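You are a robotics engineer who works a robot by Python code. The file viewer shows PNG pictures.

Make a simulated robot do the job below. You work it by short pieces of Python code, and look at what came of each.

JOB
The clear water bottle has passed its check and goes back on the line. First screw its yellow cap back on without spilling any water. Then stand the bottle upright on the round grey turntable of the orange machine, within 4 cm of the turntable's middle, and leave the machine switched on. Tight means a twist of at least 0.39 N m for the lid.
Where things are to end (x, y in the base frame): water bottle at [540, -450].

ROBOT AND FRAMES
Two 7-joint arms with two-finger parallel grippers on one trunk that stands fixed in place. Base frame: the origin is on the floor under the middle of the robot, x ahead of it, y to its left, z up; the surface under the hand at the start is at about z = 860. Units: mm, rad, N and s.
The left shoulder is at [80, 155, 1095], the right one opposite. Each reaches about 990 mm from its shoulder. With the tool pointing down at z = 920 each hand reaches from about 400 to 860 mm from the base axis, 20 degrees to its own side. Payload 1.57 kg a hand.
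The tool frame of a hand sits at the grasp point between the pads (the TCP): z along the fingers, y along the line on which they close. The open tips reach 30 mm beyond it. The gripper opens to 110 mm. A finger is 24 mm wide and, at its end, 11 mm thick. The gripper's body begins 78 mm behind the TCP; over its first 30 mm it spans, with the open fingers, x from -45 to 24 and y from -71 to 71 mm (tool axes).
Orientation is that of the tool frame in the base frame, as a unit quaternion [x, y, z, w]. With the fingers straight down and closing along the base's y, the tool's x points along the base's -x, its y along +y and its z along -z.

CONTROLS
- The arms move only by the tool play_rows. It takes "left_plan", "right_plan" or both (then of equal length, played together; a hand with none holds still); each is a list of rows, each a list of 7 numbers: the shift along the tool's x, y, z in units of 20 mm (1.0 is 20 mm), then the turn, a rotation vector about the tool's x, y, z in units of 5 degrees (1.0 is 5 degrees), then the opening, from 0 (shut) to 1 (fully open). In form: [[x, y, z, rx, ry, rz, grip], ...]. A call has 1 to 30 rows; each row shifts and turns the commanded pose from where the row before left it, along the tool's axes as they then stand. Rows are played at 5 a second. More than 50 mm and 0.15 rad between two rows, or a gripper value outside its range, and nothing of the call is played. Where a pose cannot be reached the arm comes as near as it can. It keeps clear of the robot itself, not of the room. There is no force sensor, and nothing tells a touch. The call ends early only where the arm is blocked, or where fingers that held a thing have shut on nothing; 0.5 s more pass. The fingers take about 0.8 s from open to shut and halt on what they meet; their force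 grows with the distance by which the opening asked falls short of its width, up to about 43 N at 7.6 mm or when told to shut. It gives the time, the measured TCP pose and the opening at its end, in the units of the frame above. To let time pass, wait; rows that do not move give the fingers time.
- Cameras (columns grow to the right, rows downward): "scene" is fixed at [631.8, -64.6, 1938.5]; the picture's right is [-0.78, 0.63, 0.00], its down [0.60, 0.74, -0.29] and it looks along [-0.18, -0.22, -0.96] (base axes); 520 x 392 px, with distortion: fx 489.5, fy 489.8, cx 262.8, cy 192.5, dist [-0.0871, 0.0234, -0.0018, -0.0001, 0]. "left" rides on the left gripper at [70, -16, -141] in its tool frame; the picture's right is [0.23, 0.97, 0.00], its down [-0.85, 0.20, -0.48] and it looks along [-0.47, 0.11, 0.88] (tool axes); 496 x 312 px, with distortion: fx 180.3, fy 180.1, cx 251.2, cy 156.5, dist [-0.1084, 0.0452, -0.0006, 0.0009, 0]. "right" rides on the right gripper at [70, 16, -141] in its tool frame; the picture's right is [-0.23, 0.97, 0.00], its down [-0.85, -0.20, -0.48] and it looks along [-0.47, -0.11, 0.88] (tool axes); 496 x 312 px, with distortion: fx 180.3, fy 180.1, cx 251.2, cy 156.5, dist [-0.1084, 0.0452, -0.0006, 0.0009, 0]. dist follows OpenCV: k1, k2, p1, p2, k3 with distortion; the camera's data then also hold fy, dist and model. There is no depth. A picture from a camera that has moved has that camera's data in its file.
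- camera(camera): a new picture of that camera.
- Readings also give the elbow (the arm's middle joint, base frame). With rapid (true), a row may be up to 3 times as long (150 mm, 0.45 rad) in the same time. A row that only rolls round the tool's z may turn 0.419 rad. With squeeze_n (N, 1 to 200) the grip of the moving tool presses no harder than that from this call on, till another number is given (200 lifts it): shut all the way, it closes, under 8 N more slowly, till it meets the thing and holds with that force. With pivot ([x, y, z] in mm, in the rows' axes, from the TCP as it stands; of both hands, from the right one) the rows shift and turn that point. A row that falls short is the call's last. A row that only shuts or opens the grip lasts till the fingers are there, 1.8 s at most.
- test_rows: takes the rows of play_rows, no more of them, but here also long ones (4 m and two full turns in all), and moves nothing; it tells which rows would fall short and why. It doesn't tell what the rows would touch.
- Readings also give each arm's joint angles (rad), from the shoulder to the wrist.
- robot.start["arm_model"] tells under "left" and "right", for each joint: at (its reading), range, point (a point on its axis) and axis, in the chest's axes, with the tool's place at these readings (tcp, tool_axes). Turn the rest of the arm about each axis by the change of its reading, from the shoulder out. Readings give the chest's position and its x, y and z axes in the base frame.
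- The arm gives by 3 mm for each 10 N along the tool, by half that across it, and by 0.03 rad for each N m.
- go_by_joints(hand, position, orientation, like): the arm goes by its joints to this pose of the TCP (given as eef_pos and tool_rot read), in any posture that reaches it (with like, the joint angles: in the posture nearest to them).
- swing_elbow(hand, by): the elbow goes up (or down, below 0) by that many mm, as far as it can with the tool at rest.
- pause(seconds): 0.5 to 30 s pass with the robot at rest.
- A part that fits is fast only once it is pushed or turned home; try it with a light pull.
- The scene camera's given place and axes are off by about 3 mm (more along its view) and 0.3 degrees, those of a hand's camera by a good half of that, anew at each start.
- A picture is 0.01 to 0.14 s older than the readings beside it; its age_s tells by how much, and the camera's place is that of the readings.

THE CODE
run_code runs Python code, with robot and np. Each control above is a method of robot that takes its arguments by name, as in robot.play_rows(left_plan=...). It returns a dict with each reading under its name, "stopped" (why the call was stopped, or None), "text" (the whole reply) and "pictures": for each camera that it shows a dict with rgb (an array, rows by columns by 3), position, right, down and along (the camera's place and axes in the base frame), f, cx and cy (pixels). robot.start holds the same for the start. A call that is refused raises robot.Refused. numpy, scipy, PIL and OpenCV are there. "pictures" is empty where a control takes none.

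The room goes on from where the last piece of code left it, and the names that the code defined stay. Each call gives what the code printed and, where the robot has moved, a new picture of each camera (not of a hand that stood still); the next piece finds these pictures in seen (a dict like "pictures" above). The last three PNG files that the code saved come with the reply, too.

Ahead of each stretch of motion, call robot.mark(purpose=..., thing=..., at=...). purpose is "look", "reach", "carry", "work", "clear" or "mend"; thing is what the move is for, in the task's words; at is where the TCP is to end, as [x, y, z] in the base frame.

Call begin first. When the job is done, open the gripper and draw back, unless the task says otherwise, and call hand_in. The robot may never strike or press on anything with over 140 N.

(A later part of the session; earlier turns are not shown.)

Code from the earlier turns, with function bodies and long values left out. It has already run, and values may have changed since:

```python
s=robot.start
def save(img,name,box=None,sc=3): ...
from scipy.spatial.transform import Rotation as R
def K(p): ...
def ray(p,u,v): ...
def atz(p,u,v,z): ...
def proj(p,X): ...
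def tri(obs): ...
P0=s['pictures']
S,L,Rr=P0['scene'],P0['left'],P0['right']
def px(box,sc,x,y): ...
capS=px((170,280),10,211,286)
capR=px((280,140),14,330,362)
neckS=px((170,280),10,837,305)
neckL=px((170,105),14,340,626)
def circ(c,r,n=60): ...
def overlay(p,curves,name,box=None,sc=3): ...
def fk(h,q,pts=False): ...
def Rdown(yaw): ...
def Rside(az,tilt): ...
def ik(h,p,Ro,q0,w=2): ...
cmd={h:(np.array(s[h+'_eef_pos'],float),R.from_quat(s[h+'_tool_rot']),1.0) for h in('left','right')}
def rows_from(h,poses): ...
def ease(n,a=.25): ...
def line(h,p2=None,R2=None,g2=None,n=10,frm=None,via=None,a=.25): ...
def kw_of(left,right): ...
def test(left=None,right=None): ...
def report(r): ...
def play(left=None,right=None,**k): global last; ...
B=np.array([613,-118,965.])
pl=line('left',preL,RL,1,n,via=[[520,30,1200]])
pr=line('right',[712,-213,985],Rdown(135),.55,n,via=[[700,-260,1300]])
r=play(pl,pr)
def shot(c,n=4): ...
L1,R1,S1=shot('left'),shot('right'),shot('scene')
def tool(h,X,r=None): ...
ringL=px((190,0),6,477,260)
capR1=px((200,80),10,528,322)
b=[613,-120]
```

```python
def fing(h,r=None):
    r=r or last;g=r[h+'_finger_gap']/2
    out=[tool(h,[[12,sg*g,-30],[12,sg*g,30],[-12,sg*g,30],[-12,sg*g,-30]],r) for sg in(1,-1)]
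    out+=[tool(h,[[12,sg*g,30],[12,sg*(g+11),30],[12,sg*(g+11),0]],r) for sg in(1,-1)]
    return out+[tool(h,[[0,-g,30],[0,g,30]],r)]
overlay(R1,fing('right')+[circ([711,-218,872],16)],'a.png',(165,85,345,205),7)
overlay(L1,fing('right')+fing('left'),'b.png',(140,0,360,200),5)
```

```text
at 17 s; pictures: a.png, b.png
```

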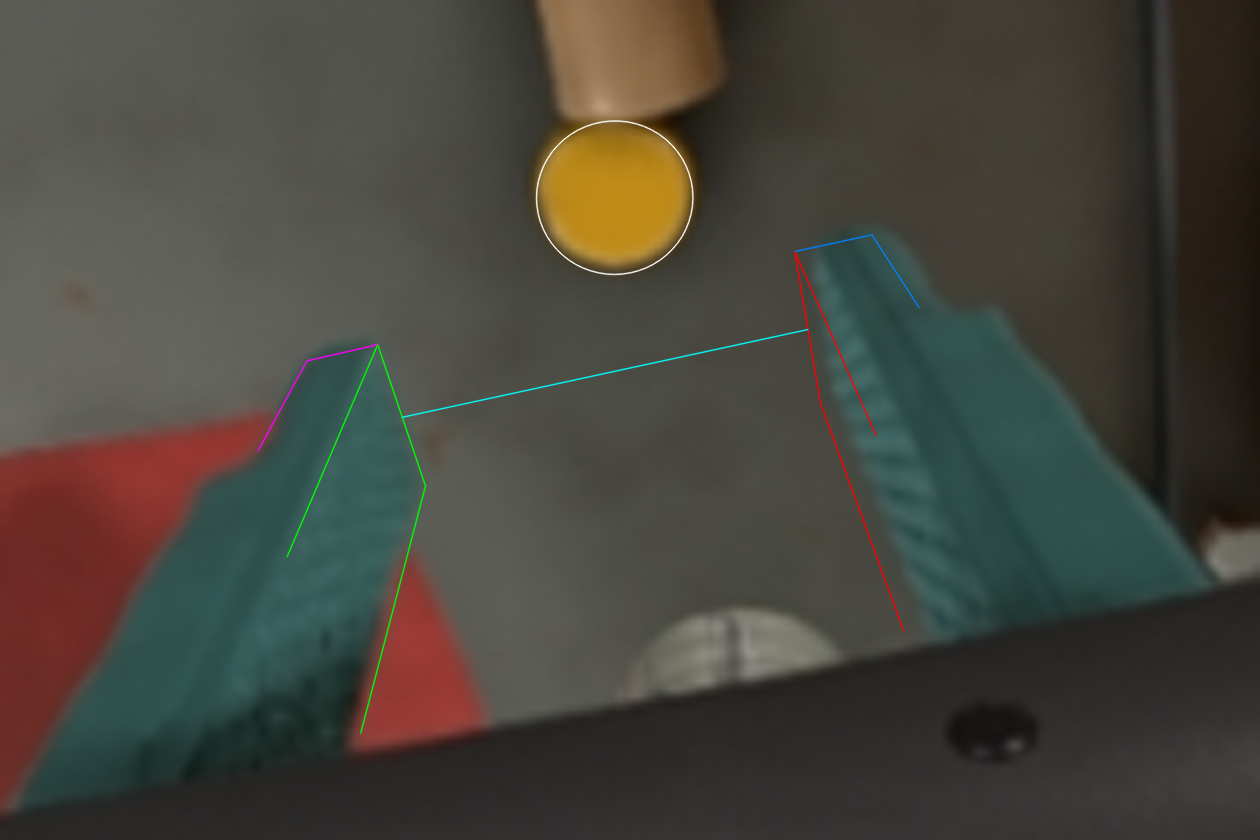

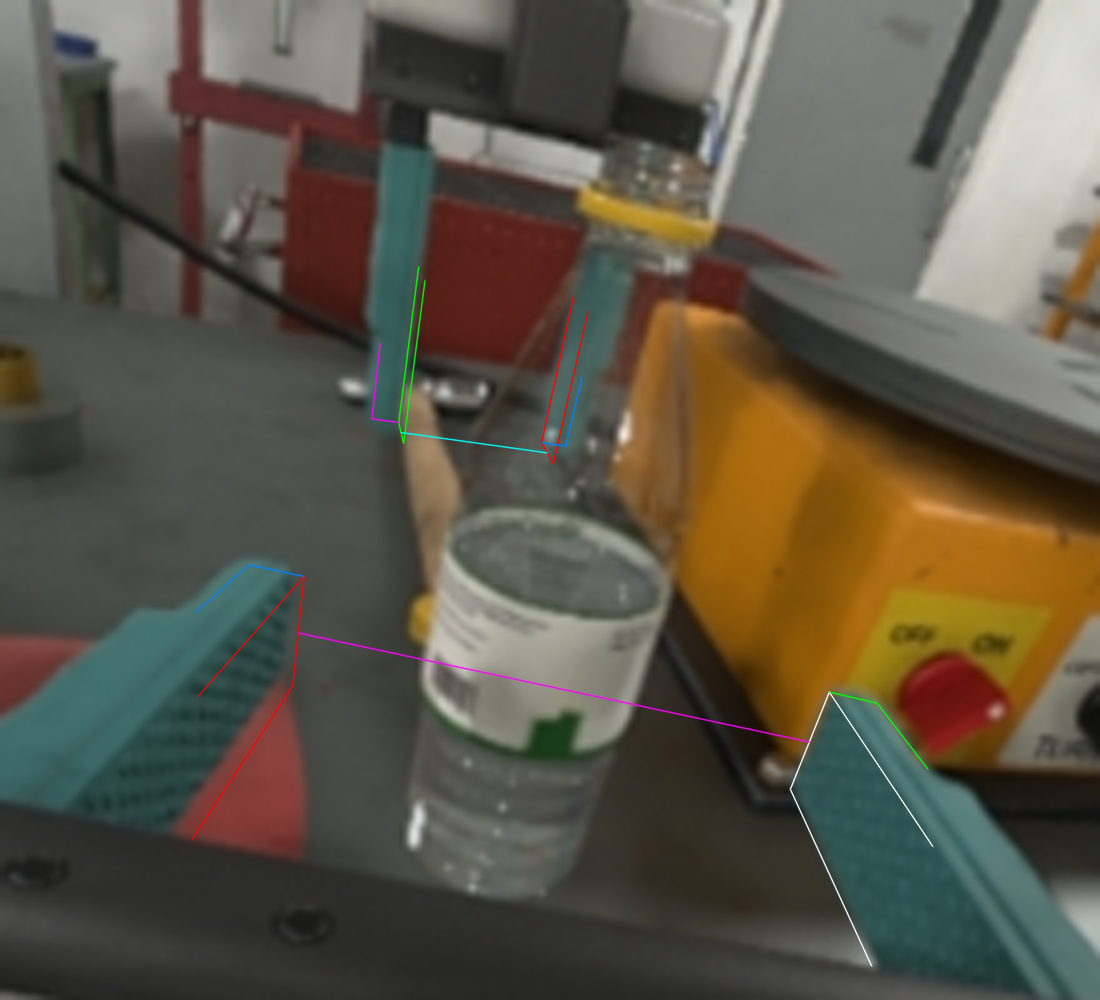

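```python
for z in (875,885): print('hammer end',atz(R1,*px((200,80),10,520,221),z),atz(R1,*px((200,80),10,450,212),z),atz(R1,*px((200,80),10,680,175),z))
overlay(L1,[circ([711.5,-219,860],16),circ([711.5,-219,874],16)],'a.png',(210,110,250,140),20)
for tilt in (0,5,10):
  for z in (960,966):
    Ro=Rside(-60,tilt);R0=R.from_quat(last['left_tool_rot']);d=Ro*R0.inv()
    p=dict(L1);p['position']=np.array([612,-117.5,z])+Ro.apply([70,-16,-141])
    for k in('right','down','along'):p[k]=d.apply(np.array(L1[k]))
    print(tilt,z,proj(p,[[612,-117.5,1061],[612,-117.5,1076]]).ravel())
robot.mark(purpose='reach',thing='yellow cap',at=[711.5,-218.5,893])
r=play(right=line('right',[711.5,-218,918],None,.48,6))
R2,L2=shot('right'),shot('left')
overlay(R2,fing('right')+[circ([711.5,-219,873],16)],'b.png',(165,85,345,205),7)
```

```text
hammer end [ 720.877 -231.665  875.   ] [ 729.7   -227.636  875.   ] [ 705.708 -248.535  875.   ]
hammer end [ 722.013 -233.393  885.   ] [ 730.486 -229.524  885.   ] [ 707.446 -249.594  885.   ]
0 960 [285.59   15.851 293.14  -13.097]
0 966 [282.857  26.324 289.972  -0.943]
5 960 [287.939  13.342 296.793 -19.088]
5 966 [284.826  24.732 293.024  -5.274]
10 960 [290.199  12.068 300.544 -24.011]
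10 966 [286.675  24.343 296.073  -8.406]
t 18.3 stopped None
left [556.9 -23.2 985.2] dp [-1.936  0.984  1.099] drot [-0.001 -0.003  0.003] gap 109.9 q [-0.003  0.684 -0.129  2.344  1.979  1.286  0.059]
right [ 709.9 -214.8  918.9] dp [-1.6  3.2  0.9] drot [ 0.002 -0.001  0.001] gap 54.2 q [ 0.278  0.857  0.344  1.319 -0.487  1.04  -2.147]
at 19 s; pictures: scene, right, a.png, b.png
```

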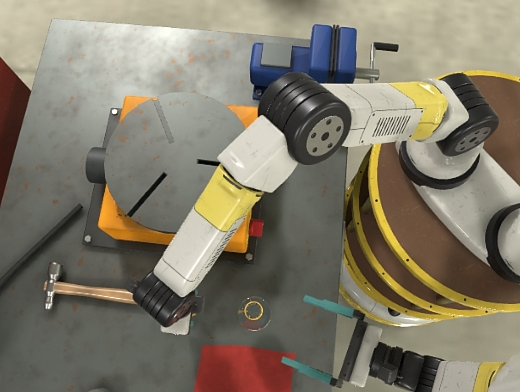

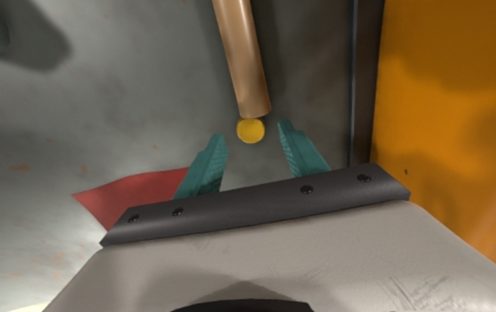

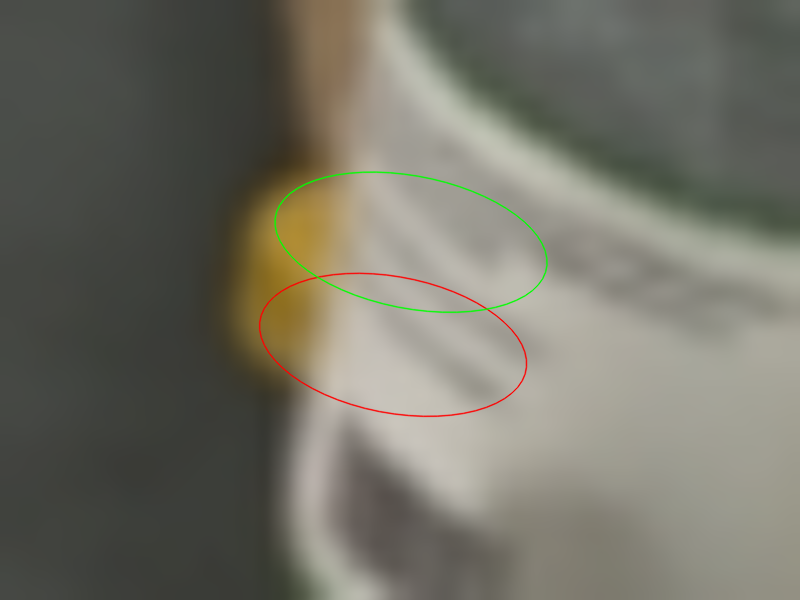

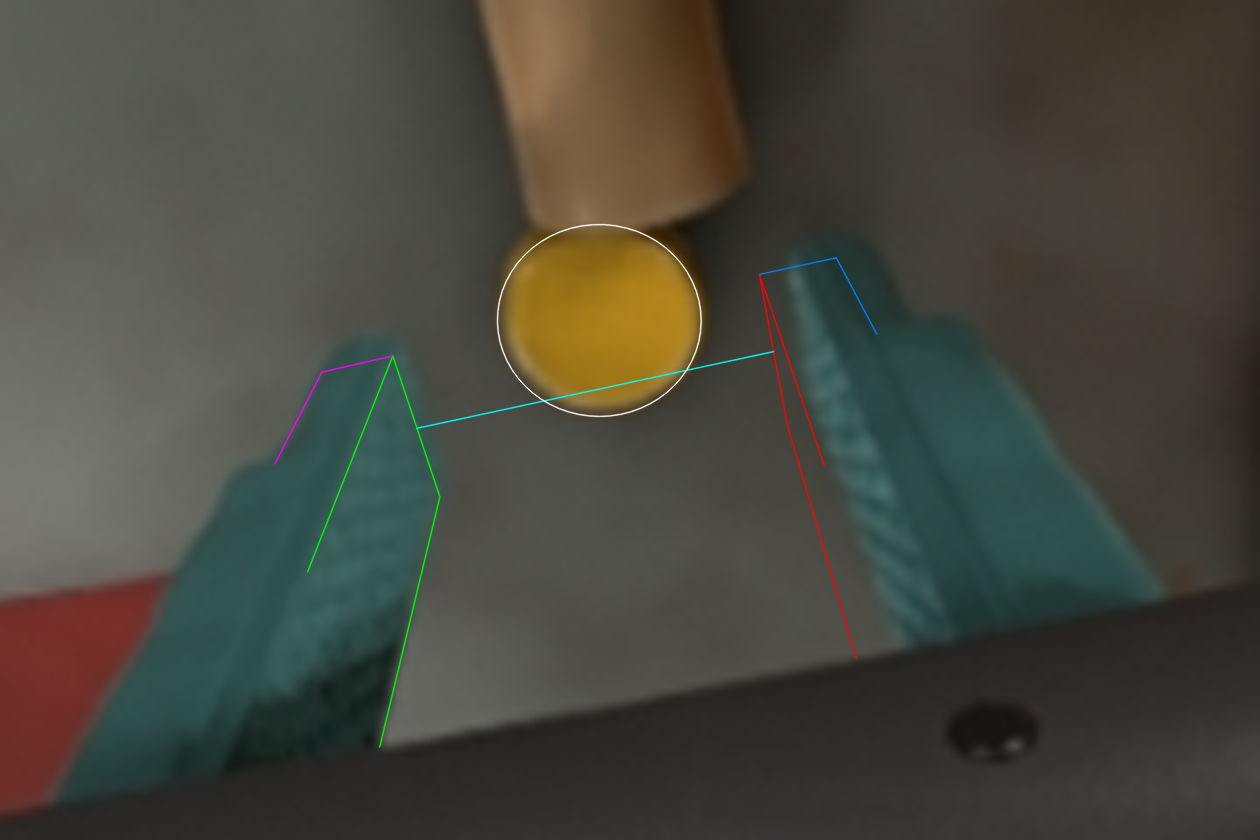

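```python
def camR(p): return R.from_matrix(np.array([p['right'],p['down'],p['along']]).T)
MOUNT={}
for h in('left','right'):
    Ro=R.from_quat(s[h+'_tool_rot']);p=P0[h]
    MOUNT[h]=(Ro.inv().apply(np.array(p['position'])-np.array(s[h+'_eef_pos'])),Ro.inv()*camR(p));print(MOUNT[h][0])
def pose_of(h,p):
    Ro=camR(p)*MOUNT[h][1].inv();return np.array(p['position'])-Ro.apply(MOUNT[h][0]),Ro
def refresh(h,p):
    a,b=pose_of(h,p);last[h+'_eef_pos']=a;last[h+'_tool_rot']=b.as_quat();print(h,'now',a,'dp',a-cmd[h][0],'drot',(b*cmd[h][1].inv()).as_rotvec())
print(pose_of('right',R1)[0]);refresh('right',R2)
R2=shot('right');refresh('right',R2)
print(robot.camera(camera='right').keys())
c2=px((165,85),7,602,316)
print(tri([(R1,*capR1),(R2,*c2),(Rr,*capR)]))
for z in (870,873,876): print(z,atz(R2,*c2,z),atz(R1,*capR1,z))
overlay(L2,fing('right')+[circ([712,-218,860],16),circ([712,-218,874],16)],'a.png',(190,80,290,150),12)
overlay(R2,fing('right')+[circ([711.5,-219,873],16)],'b.png',(165,85,345,205),7)
```

```text
[  70.98   -15.    -140.058]
[  68.9   14.9 -141.5]
[ 710.301 -215.679  985.789]
right now [ 708.833 -219.552  918.869] dp [-2.667 -1.552  0.869] drot [0.004 0.002 0.003]
right now [ 708.8   -219.452  918.878] dp [-2.7   -1.452  0.878] drot [0.004 0.002 0.003]
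dict_keys(['stopped', 'text', 'taken', 'pictures'])
(array([ 710.898, -217.688,  867.013]), [0.9, 0.7, 1.4])
870 [ 711.092 -219.261  870.   ] [ 711.673 -219.172  870.   ]
873 [ 711.665 -220.205  873.   ] [ 712.115 -219.826  873.   ]
876 [ 712.238 -221.15   876.   ] [ 712.556 -220.48   876.   ]
at 22 s; pictures: a.png, b.png
```

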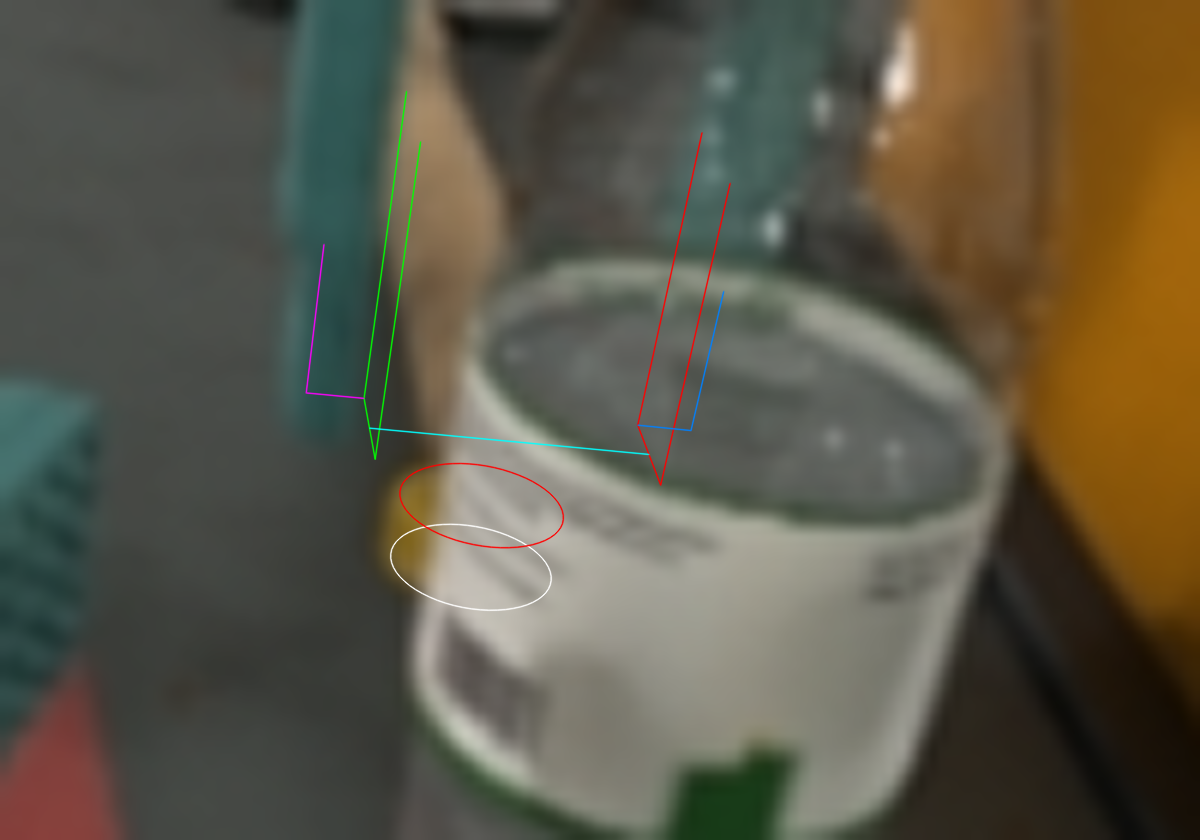

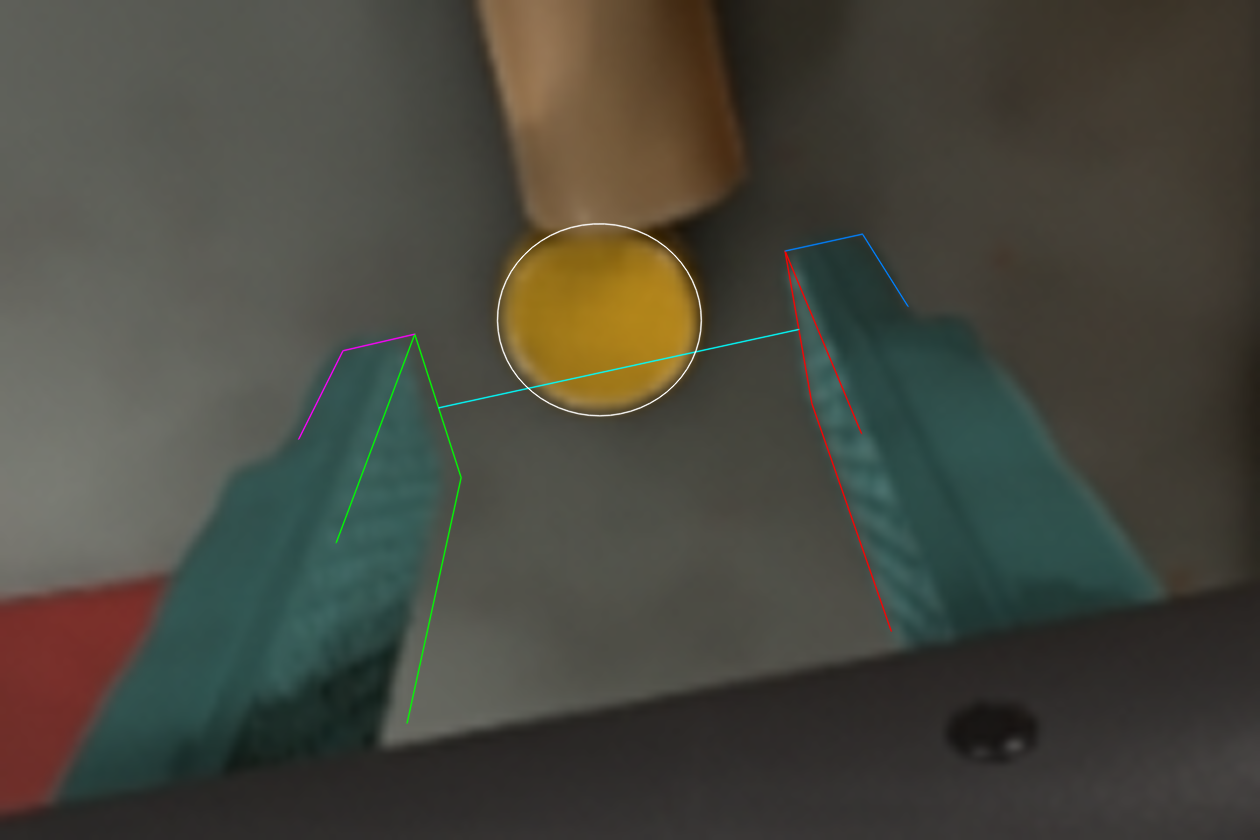

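```python
MOUNT['right']=(np.array([69.5,16.2,-141.2]),MOUNT['right'][1]);MOUNT['left']=(np.array([70.3,-15.8,-140.7]),MOUNT['left'][1])
tg=cmd['right'][0]+[1.3,-.8,-26.5]
robot.mark(purpose='reach',thing='yellow cap',at=[float(x) for x in tg])
pr=line('right',tg,None,None,4)
pr+=[(pr[-1][0],pr[-1][1],0.0)]
r=play(right=pr,squeeze_n=35)
R3,L3=shot('right'),shot('left');refresh('right',R3)
overlay(L3,fing('right'),'a.png',(190,80,290,150),12)
overlay(R3,fing('right')+[tool('right',circ([0,0,20],15.7))],'b.png',(165,85,345,205),7)
```

```text
t 24.3 stopped None
left [557.  -23.2 985.1] dp [-1.836  0.984  0.999] drot [-0.001 -0.003  0.003] gap 109.9 q [-0.003  0.684 -0.129  2.344  1.979  1.286  0.059]
right [ 711.5 -218.   893. ] dp [-1.3  0.8  1.5] drot [0.003 0.003 0.001] gap 30.6 q [ 0.281  0.894  0.333  1.321 -0.499  1.002 -2.143]
right now [ 710.997 -219.054  892.573] dp [-1.803 -0.254  1.073] drot [0.005 0.004 0.003]
at 25 s; pictures: scene, right, a.png, b.png
```

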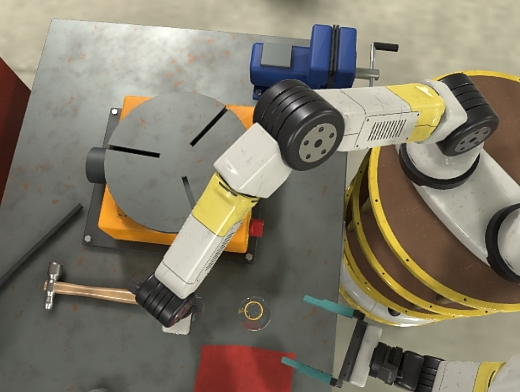

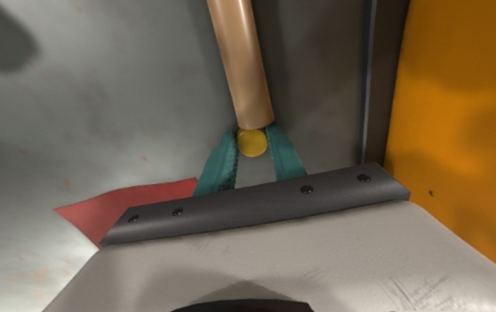

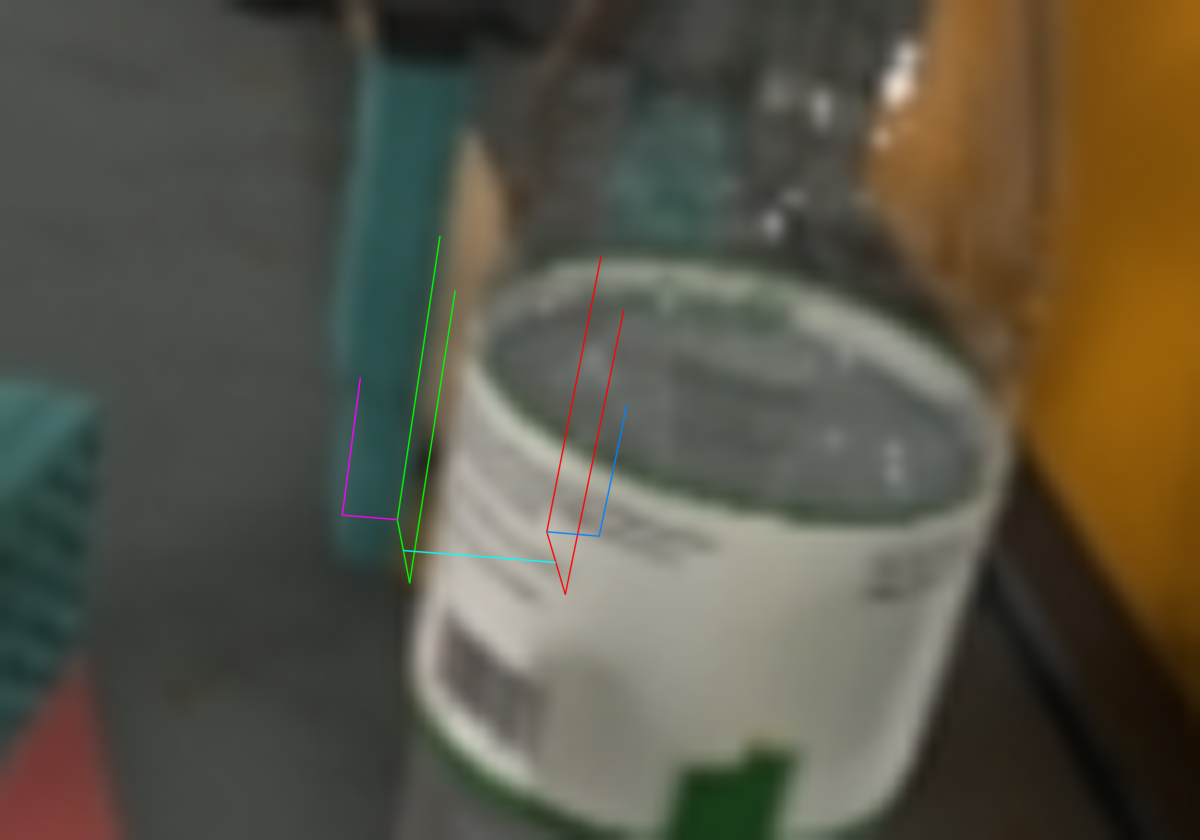

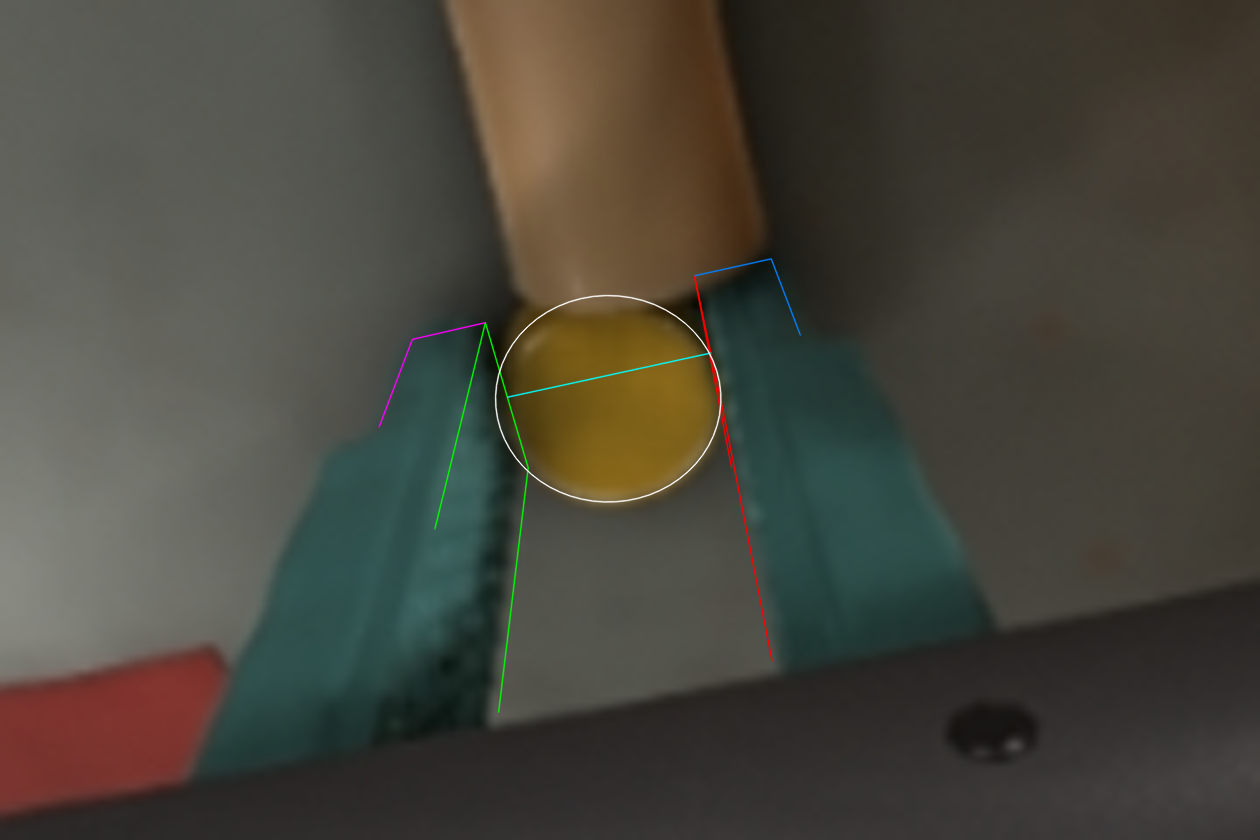

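```python
tg=np.array([612,-117.5,1127])-[-1.7,0,1.1]
p0=cmd['right'][0]
pr=line('right',tg,Rdown(152),0,15,via=[p0+[-8,8,120],p0+[0,0,270],tg+[20,-20,30]])
for p,_,_ in pr: print(p,round(np.linalg.norm(p[:2]-B[:2])))
t=test(right=pr)
if 'every row' in t['text']:
    robot.mark(purpose='carry',thing='yellow cap',at=[612,-117.5,1127])
    r=play(right=pr)
    R4,L4=shot('right'),shot('left');refresh('right',R4)
    b=[612,-117.5]
    cs=[circ(b+[1063],17),circ(b+[1075],13),tool('right',circ([0,0,20],15.7)),tool('right',circ([0,0,32.5],15.7))]
    overlay(L4,cs,'a.png',(235,0,315,65),14)
    overlay(R4,cs,'b.png',(210,100,295,170),14)
    save(R4['rgb'],'c.png',(210,100,295,170),14)
```

```text
[ 712.434 -218.434  897.204] 141
[ 711.458 -217.457  914.548] 140
[ 710.015 -216.005  943.81 ] 138
[ 707.704 -213.652  984.208] 135
[ 703.946 -209.796 1024.839] 129
[ 698.134 -203.819 1060.903] 121
[ 689.886 -195.338 1090.998] 109
[ 679.193 -184.353 1114.198] 94
[ 666.415 -171.242 1130.046] 75
[ 652.287 -156.769 1138.557] 55
[ 637.912 -142.074 1140.217] 35
[ 625.569 -129.498 1136.427] 17
[ 618.221 -122.049 1131.198] 7
[ 614.695 -118.497 1127.299] 2
[ 613.7 -117.5 1125.9] 1
right_plan max step 40.98595912667947 0.026334849660269645
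every row is in reach
t 30.8 stopped None
left [556.9 -23.  985.1] dp [-1.936  1.184  0.999] drot [-0.    -0.001  0.   ] gap 109.9 q [-0.003  0.684 -0.129  2.342  1.979  1.286  0.059]
right [ 611.8 -117.6 1127.5] dp [-1.9 -0.1  1.6] drot [-0. -0. -0.] gap 30.6 q [ 0.204  0.452  0.511  1.491 -0.384  1.312 -2.274]
right now [ 610.935 -118.328 1127.135] dp [-2.765 -0.828  1.235] drot [ 0.001  0.003 -0.001]
at 32 s; pictures: scene, right, a.png, b.png, c.png
```

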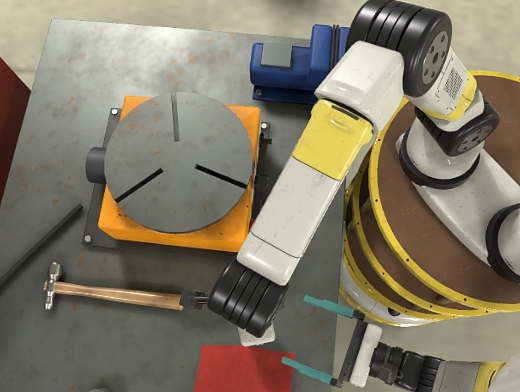

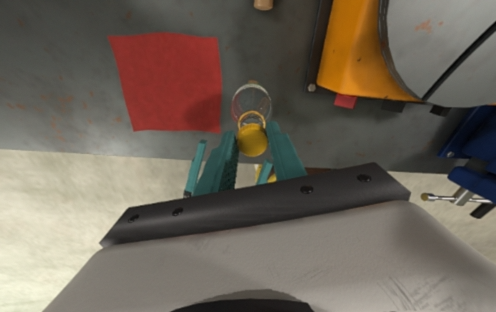

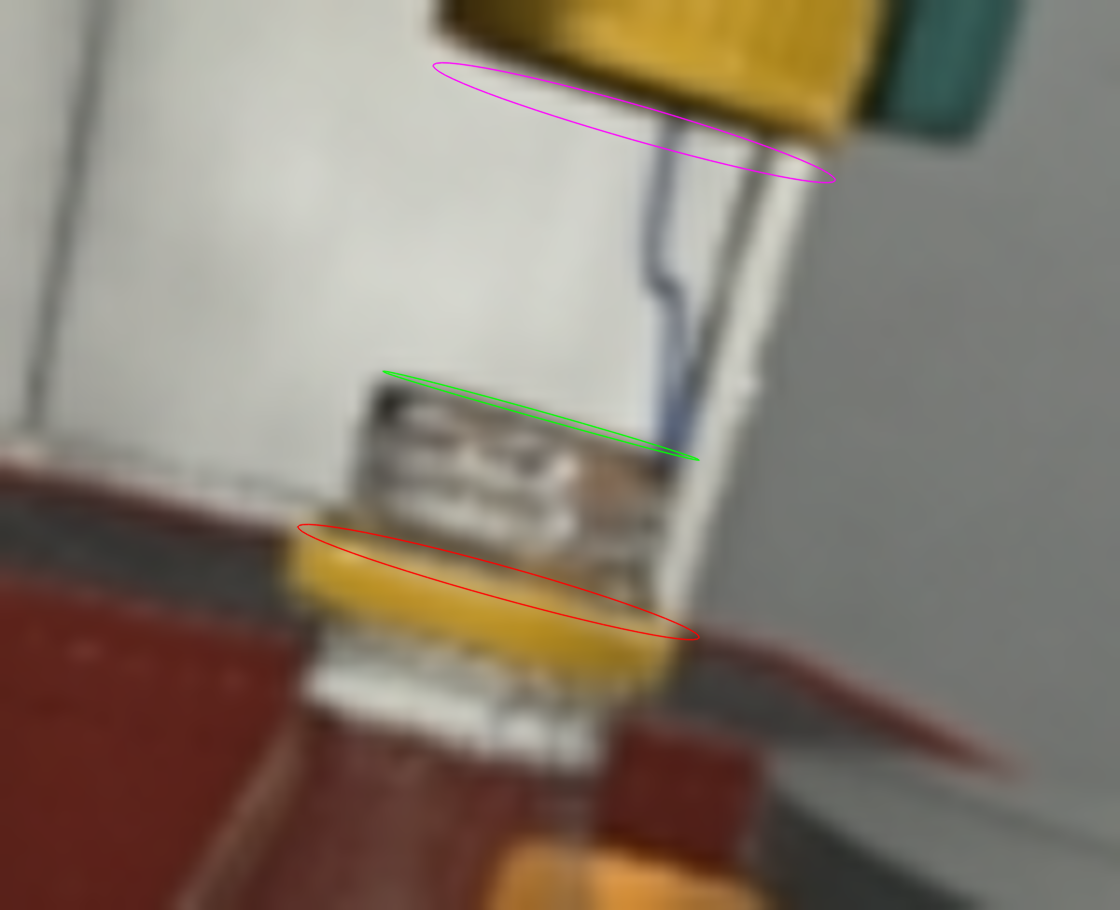

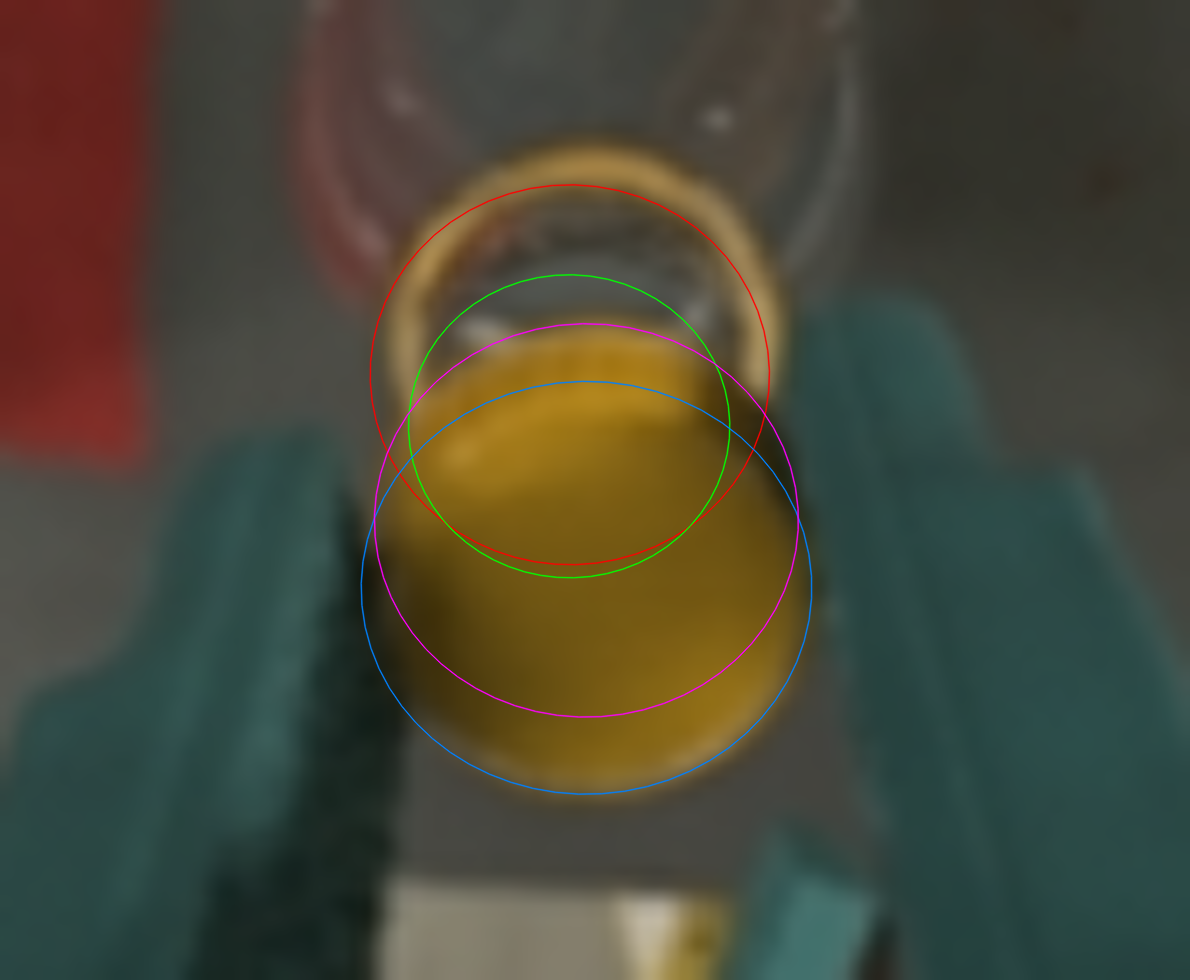

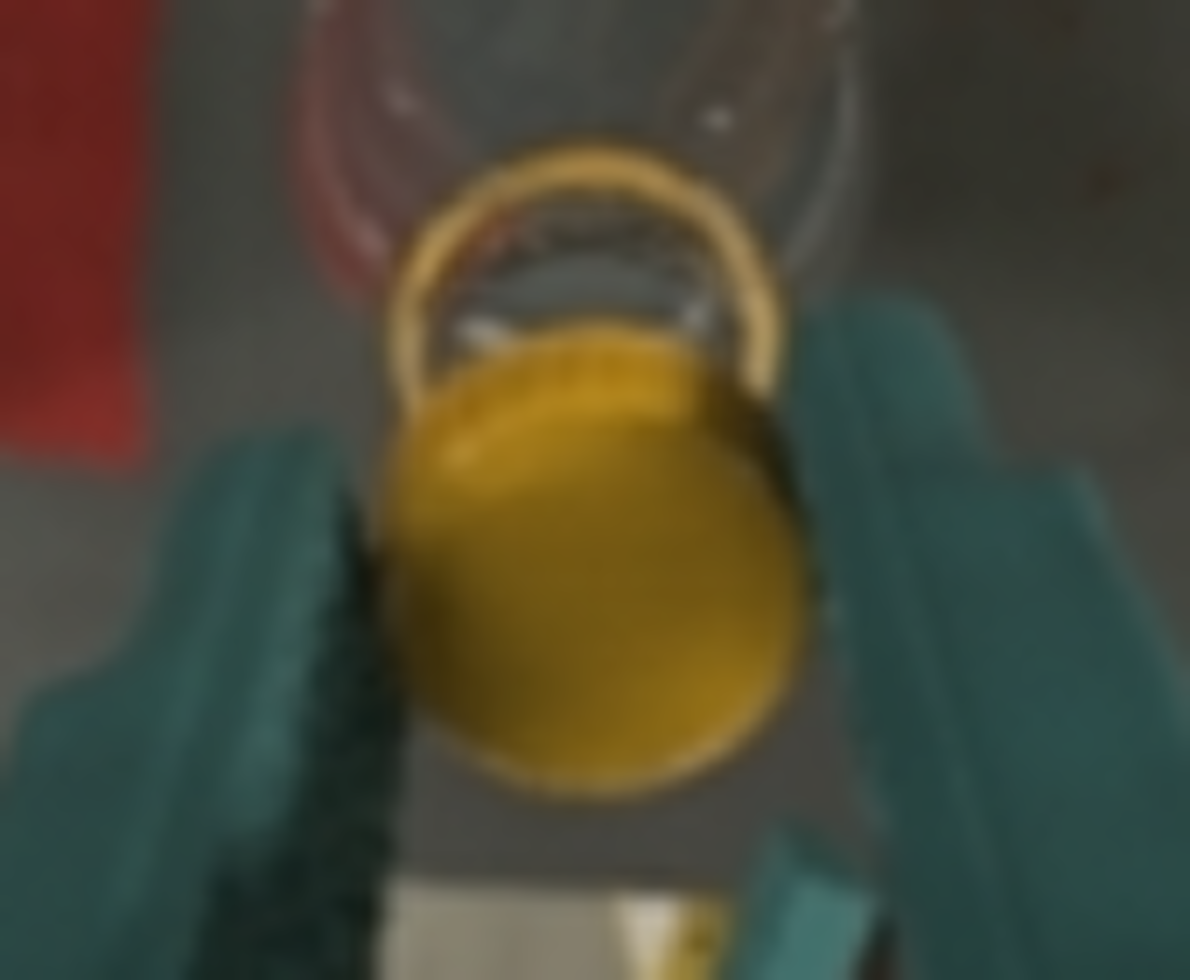

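```python
rg=px((210,100),14,588,333)
for z in (1058,1060,1062): print(z,atz(R4,*rg,z))
print(tri([(R4,*rg),(L4,*px((235,0),14,480,605))]))
print('cap',tri([(R4,*px((210,100),14,589,521)),(L4,*px((235,0),14,640,95))]))
refresh('left',L4)
b=[613.5,-119]
overlay(L4,[circ(b+[860],32),circ(b+[925],32.5),circ(b+[972],32.5),circ(b+[985],32),circ(b+[1000],29)],'a.png',(190,0,330,190),6)
```

```text
1058 [ 612.876 -120.392 1058.   ]
1060 [ 613.373 -120.821 1060.   ]
1062 [ 613.87  -121.251 1062.   ]
(array([ 614.061, -120.715, 1060.641]), [0.6, 0.6])
cap (array([ 611.498, -119.279, 1096.404]), [0.1, 0.1])
left now [556.391 -19.813 985.698] dp [-2.444  4.371  1.597] drot [ 0.001 -0.001  0.001]
at 32 s; pictures: a.png
```

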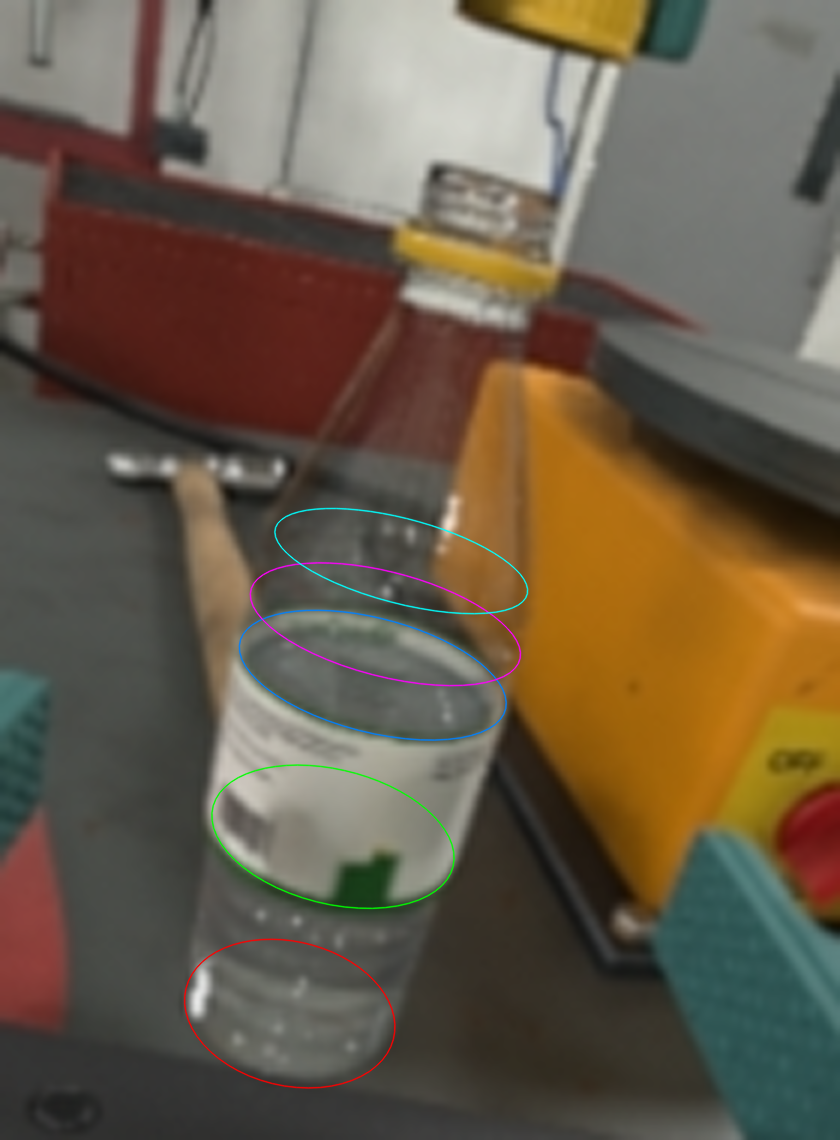

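```python
tg=cmd['left'][0]+np.array([.5,-.866,0])*113+np.array([.866,.5,0])*.1+[0,0,-15]
robot.mark(purpose='reach',thing='water bottle',at=[613.5,-120,970])
pl=line('left',tg,None,.75,8)
pl=[(p,Ro,1.0 if i<5 else .8) for i,(p,Ro,g) in enumerate(pl)]
pl+=[(pl[-1][0],pl[-1][1],0.0)]
t=test(left=pl)
if 'every row' in t['text']:
    r=play(left=pl,squeeze_n=25)
    R5,L5=shot('right'),shot('left');refresh('right',R5);refresh('left',L5)
    b=[613.5,-120.5]
    cs=[circ(b+[1062],16.5),circ(b+[1074],13)]
    overlay(L5,cs,'a.png',(180,0,360,200),5)
    save(R5['rgb'],'c.png',(210,100,295,170),14)
```

```text
left_plan max step 18.99813453090713 0.0
every row is in reach
t 35.7 stopped None
left [ 614.5 -120.8  970.3] dp [-0.922  1.192  1.199] drot [-0.002 -0.002  0.002] gap 58.8 q [-0.147  0.808 -0.017  2.142  2.194  1.157  0.082]
right [ 611.8 -118.  1127.6] dp [-1.9 -0.5  1.7] drot [ 0.002  0.001 -0.   ] gap 30.6 q [ 0.204  0.45   0.511  1.491 -0.382  1.312 -2.274]
right now [ 611.571 -118.047 1127.82 ] dp [-2.129 -0.547  1.92 ] drot [0.003 0.003 0.   ]
left now [ 614.097 -119.74   969.253] dp [-1.325  2.252  0.152] drot [-0.003 -0.003  0.004]
at 37 s; pictures: scene, left, a.png, c.png
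```

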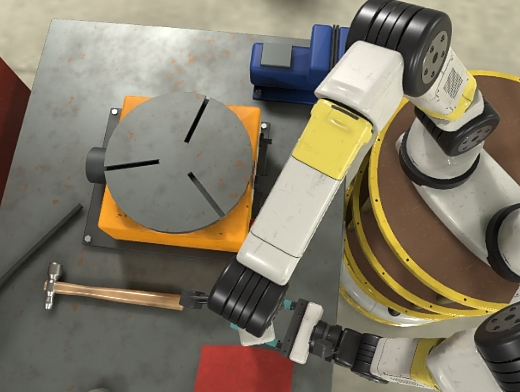

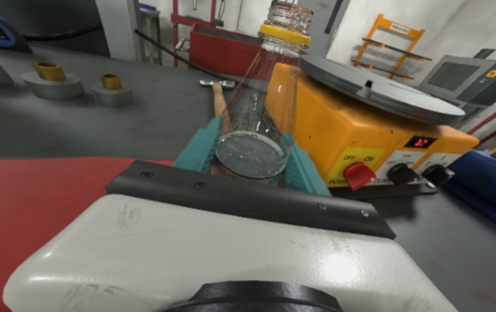

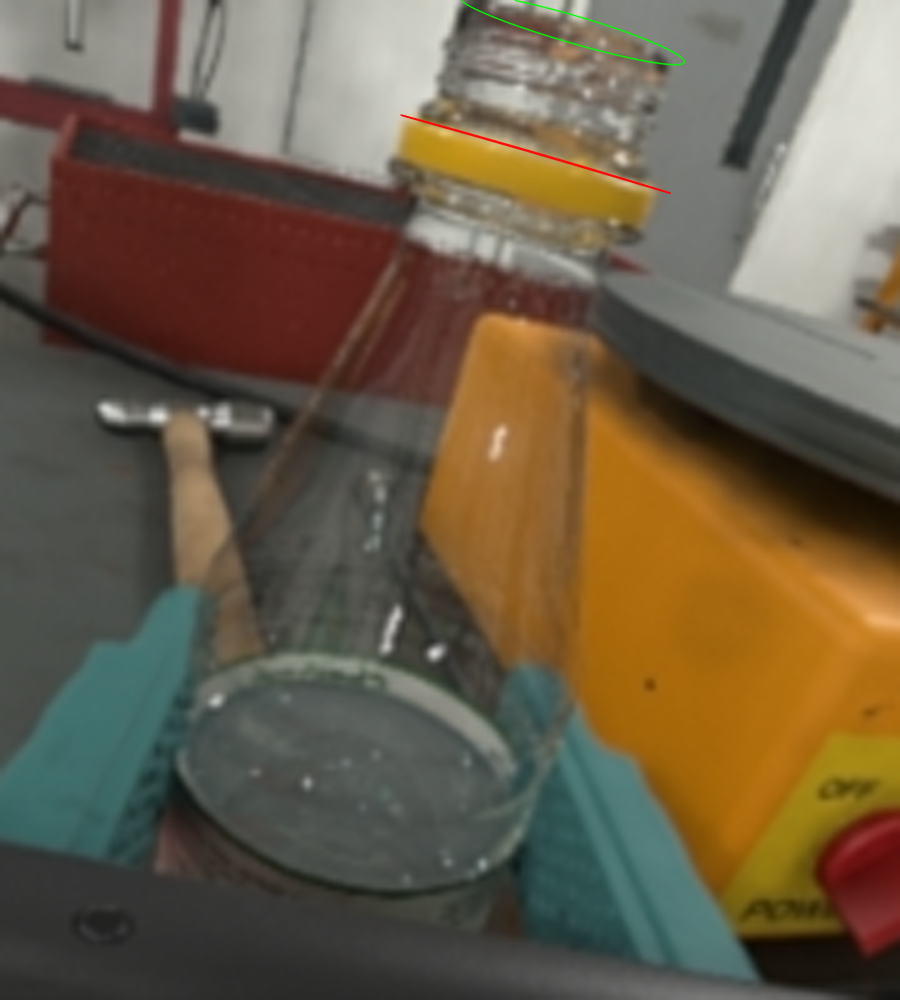

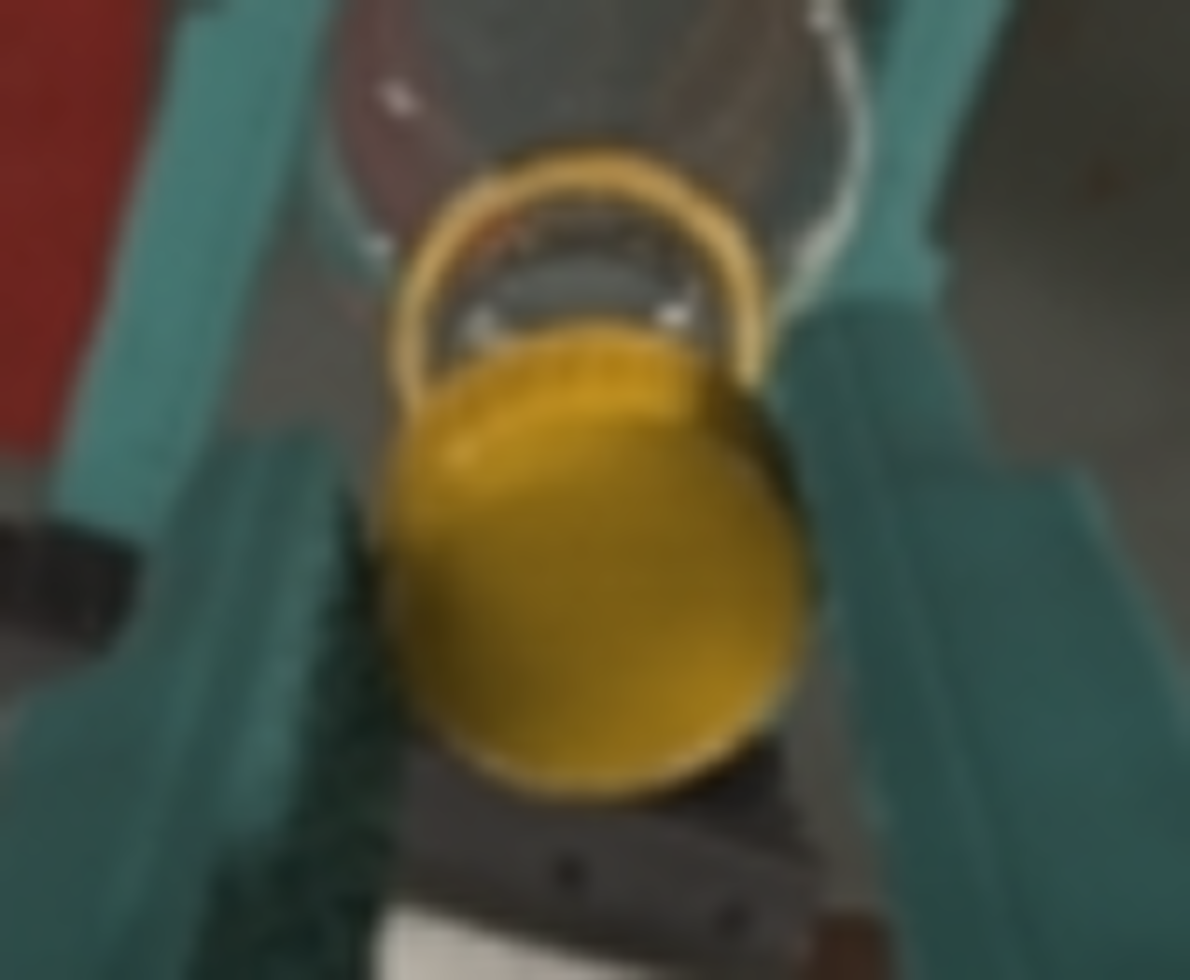

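```python
tg=cmd['right'][0]+[2.5,-1.1,-21.5]
robot.mark(purpose='carry',thing='yellow cap',at=[614,-119.5,1100])
pr=line('right',tg,Rdown(183),0,6)
t=test(right=pr)
def look(box=(240,0,330,65)):
    global Rn,Ln
    Rn,Ln=shot('right'),shot('left');refresh('right',Rn);refresh('left',Ln)
    save(Ln['rgb'],'a.png',box,12)
    save(Rn['rgb'],'b.png',(210,100,295,170),12)
if 'every row' in t['text']:
    r=play(right=pr)
    look();R6,L6=Rn,Ln
```

```text
right_plan max step 4.644170144012052 0.11593972888248048
every row is in reach
t 38.6 stopped None
left [ 614.7 -120.7  970.3] dp [-0.722  1.292  1.199] drot [-0.003 -0.001  0.001] gap 59.4 q [-0.147  0.81  -0.017  2.14   2.192  1.157  0.084]
right [ 615.3 -118.6 1105.5] dp [-0.9  0.   1.1] drot [ 0.002 -0.002 -0.   ] gap 30.6 q [ 0.279  0.492  0.611  1.52  -0.449  1.281 -2.768]
right now [ 615.113 -119.79  1105.132] dp [-1.087 -1.19   0.732] drot [ 0.001  0.002 -0.   ]
left now [ 614.15  -119.685  969.185] dp [-1.273  2.307  0.083] drot [-0.004 -0.002  0.004]
at 40 s; pictures: scene, right, a.png, b.png
```

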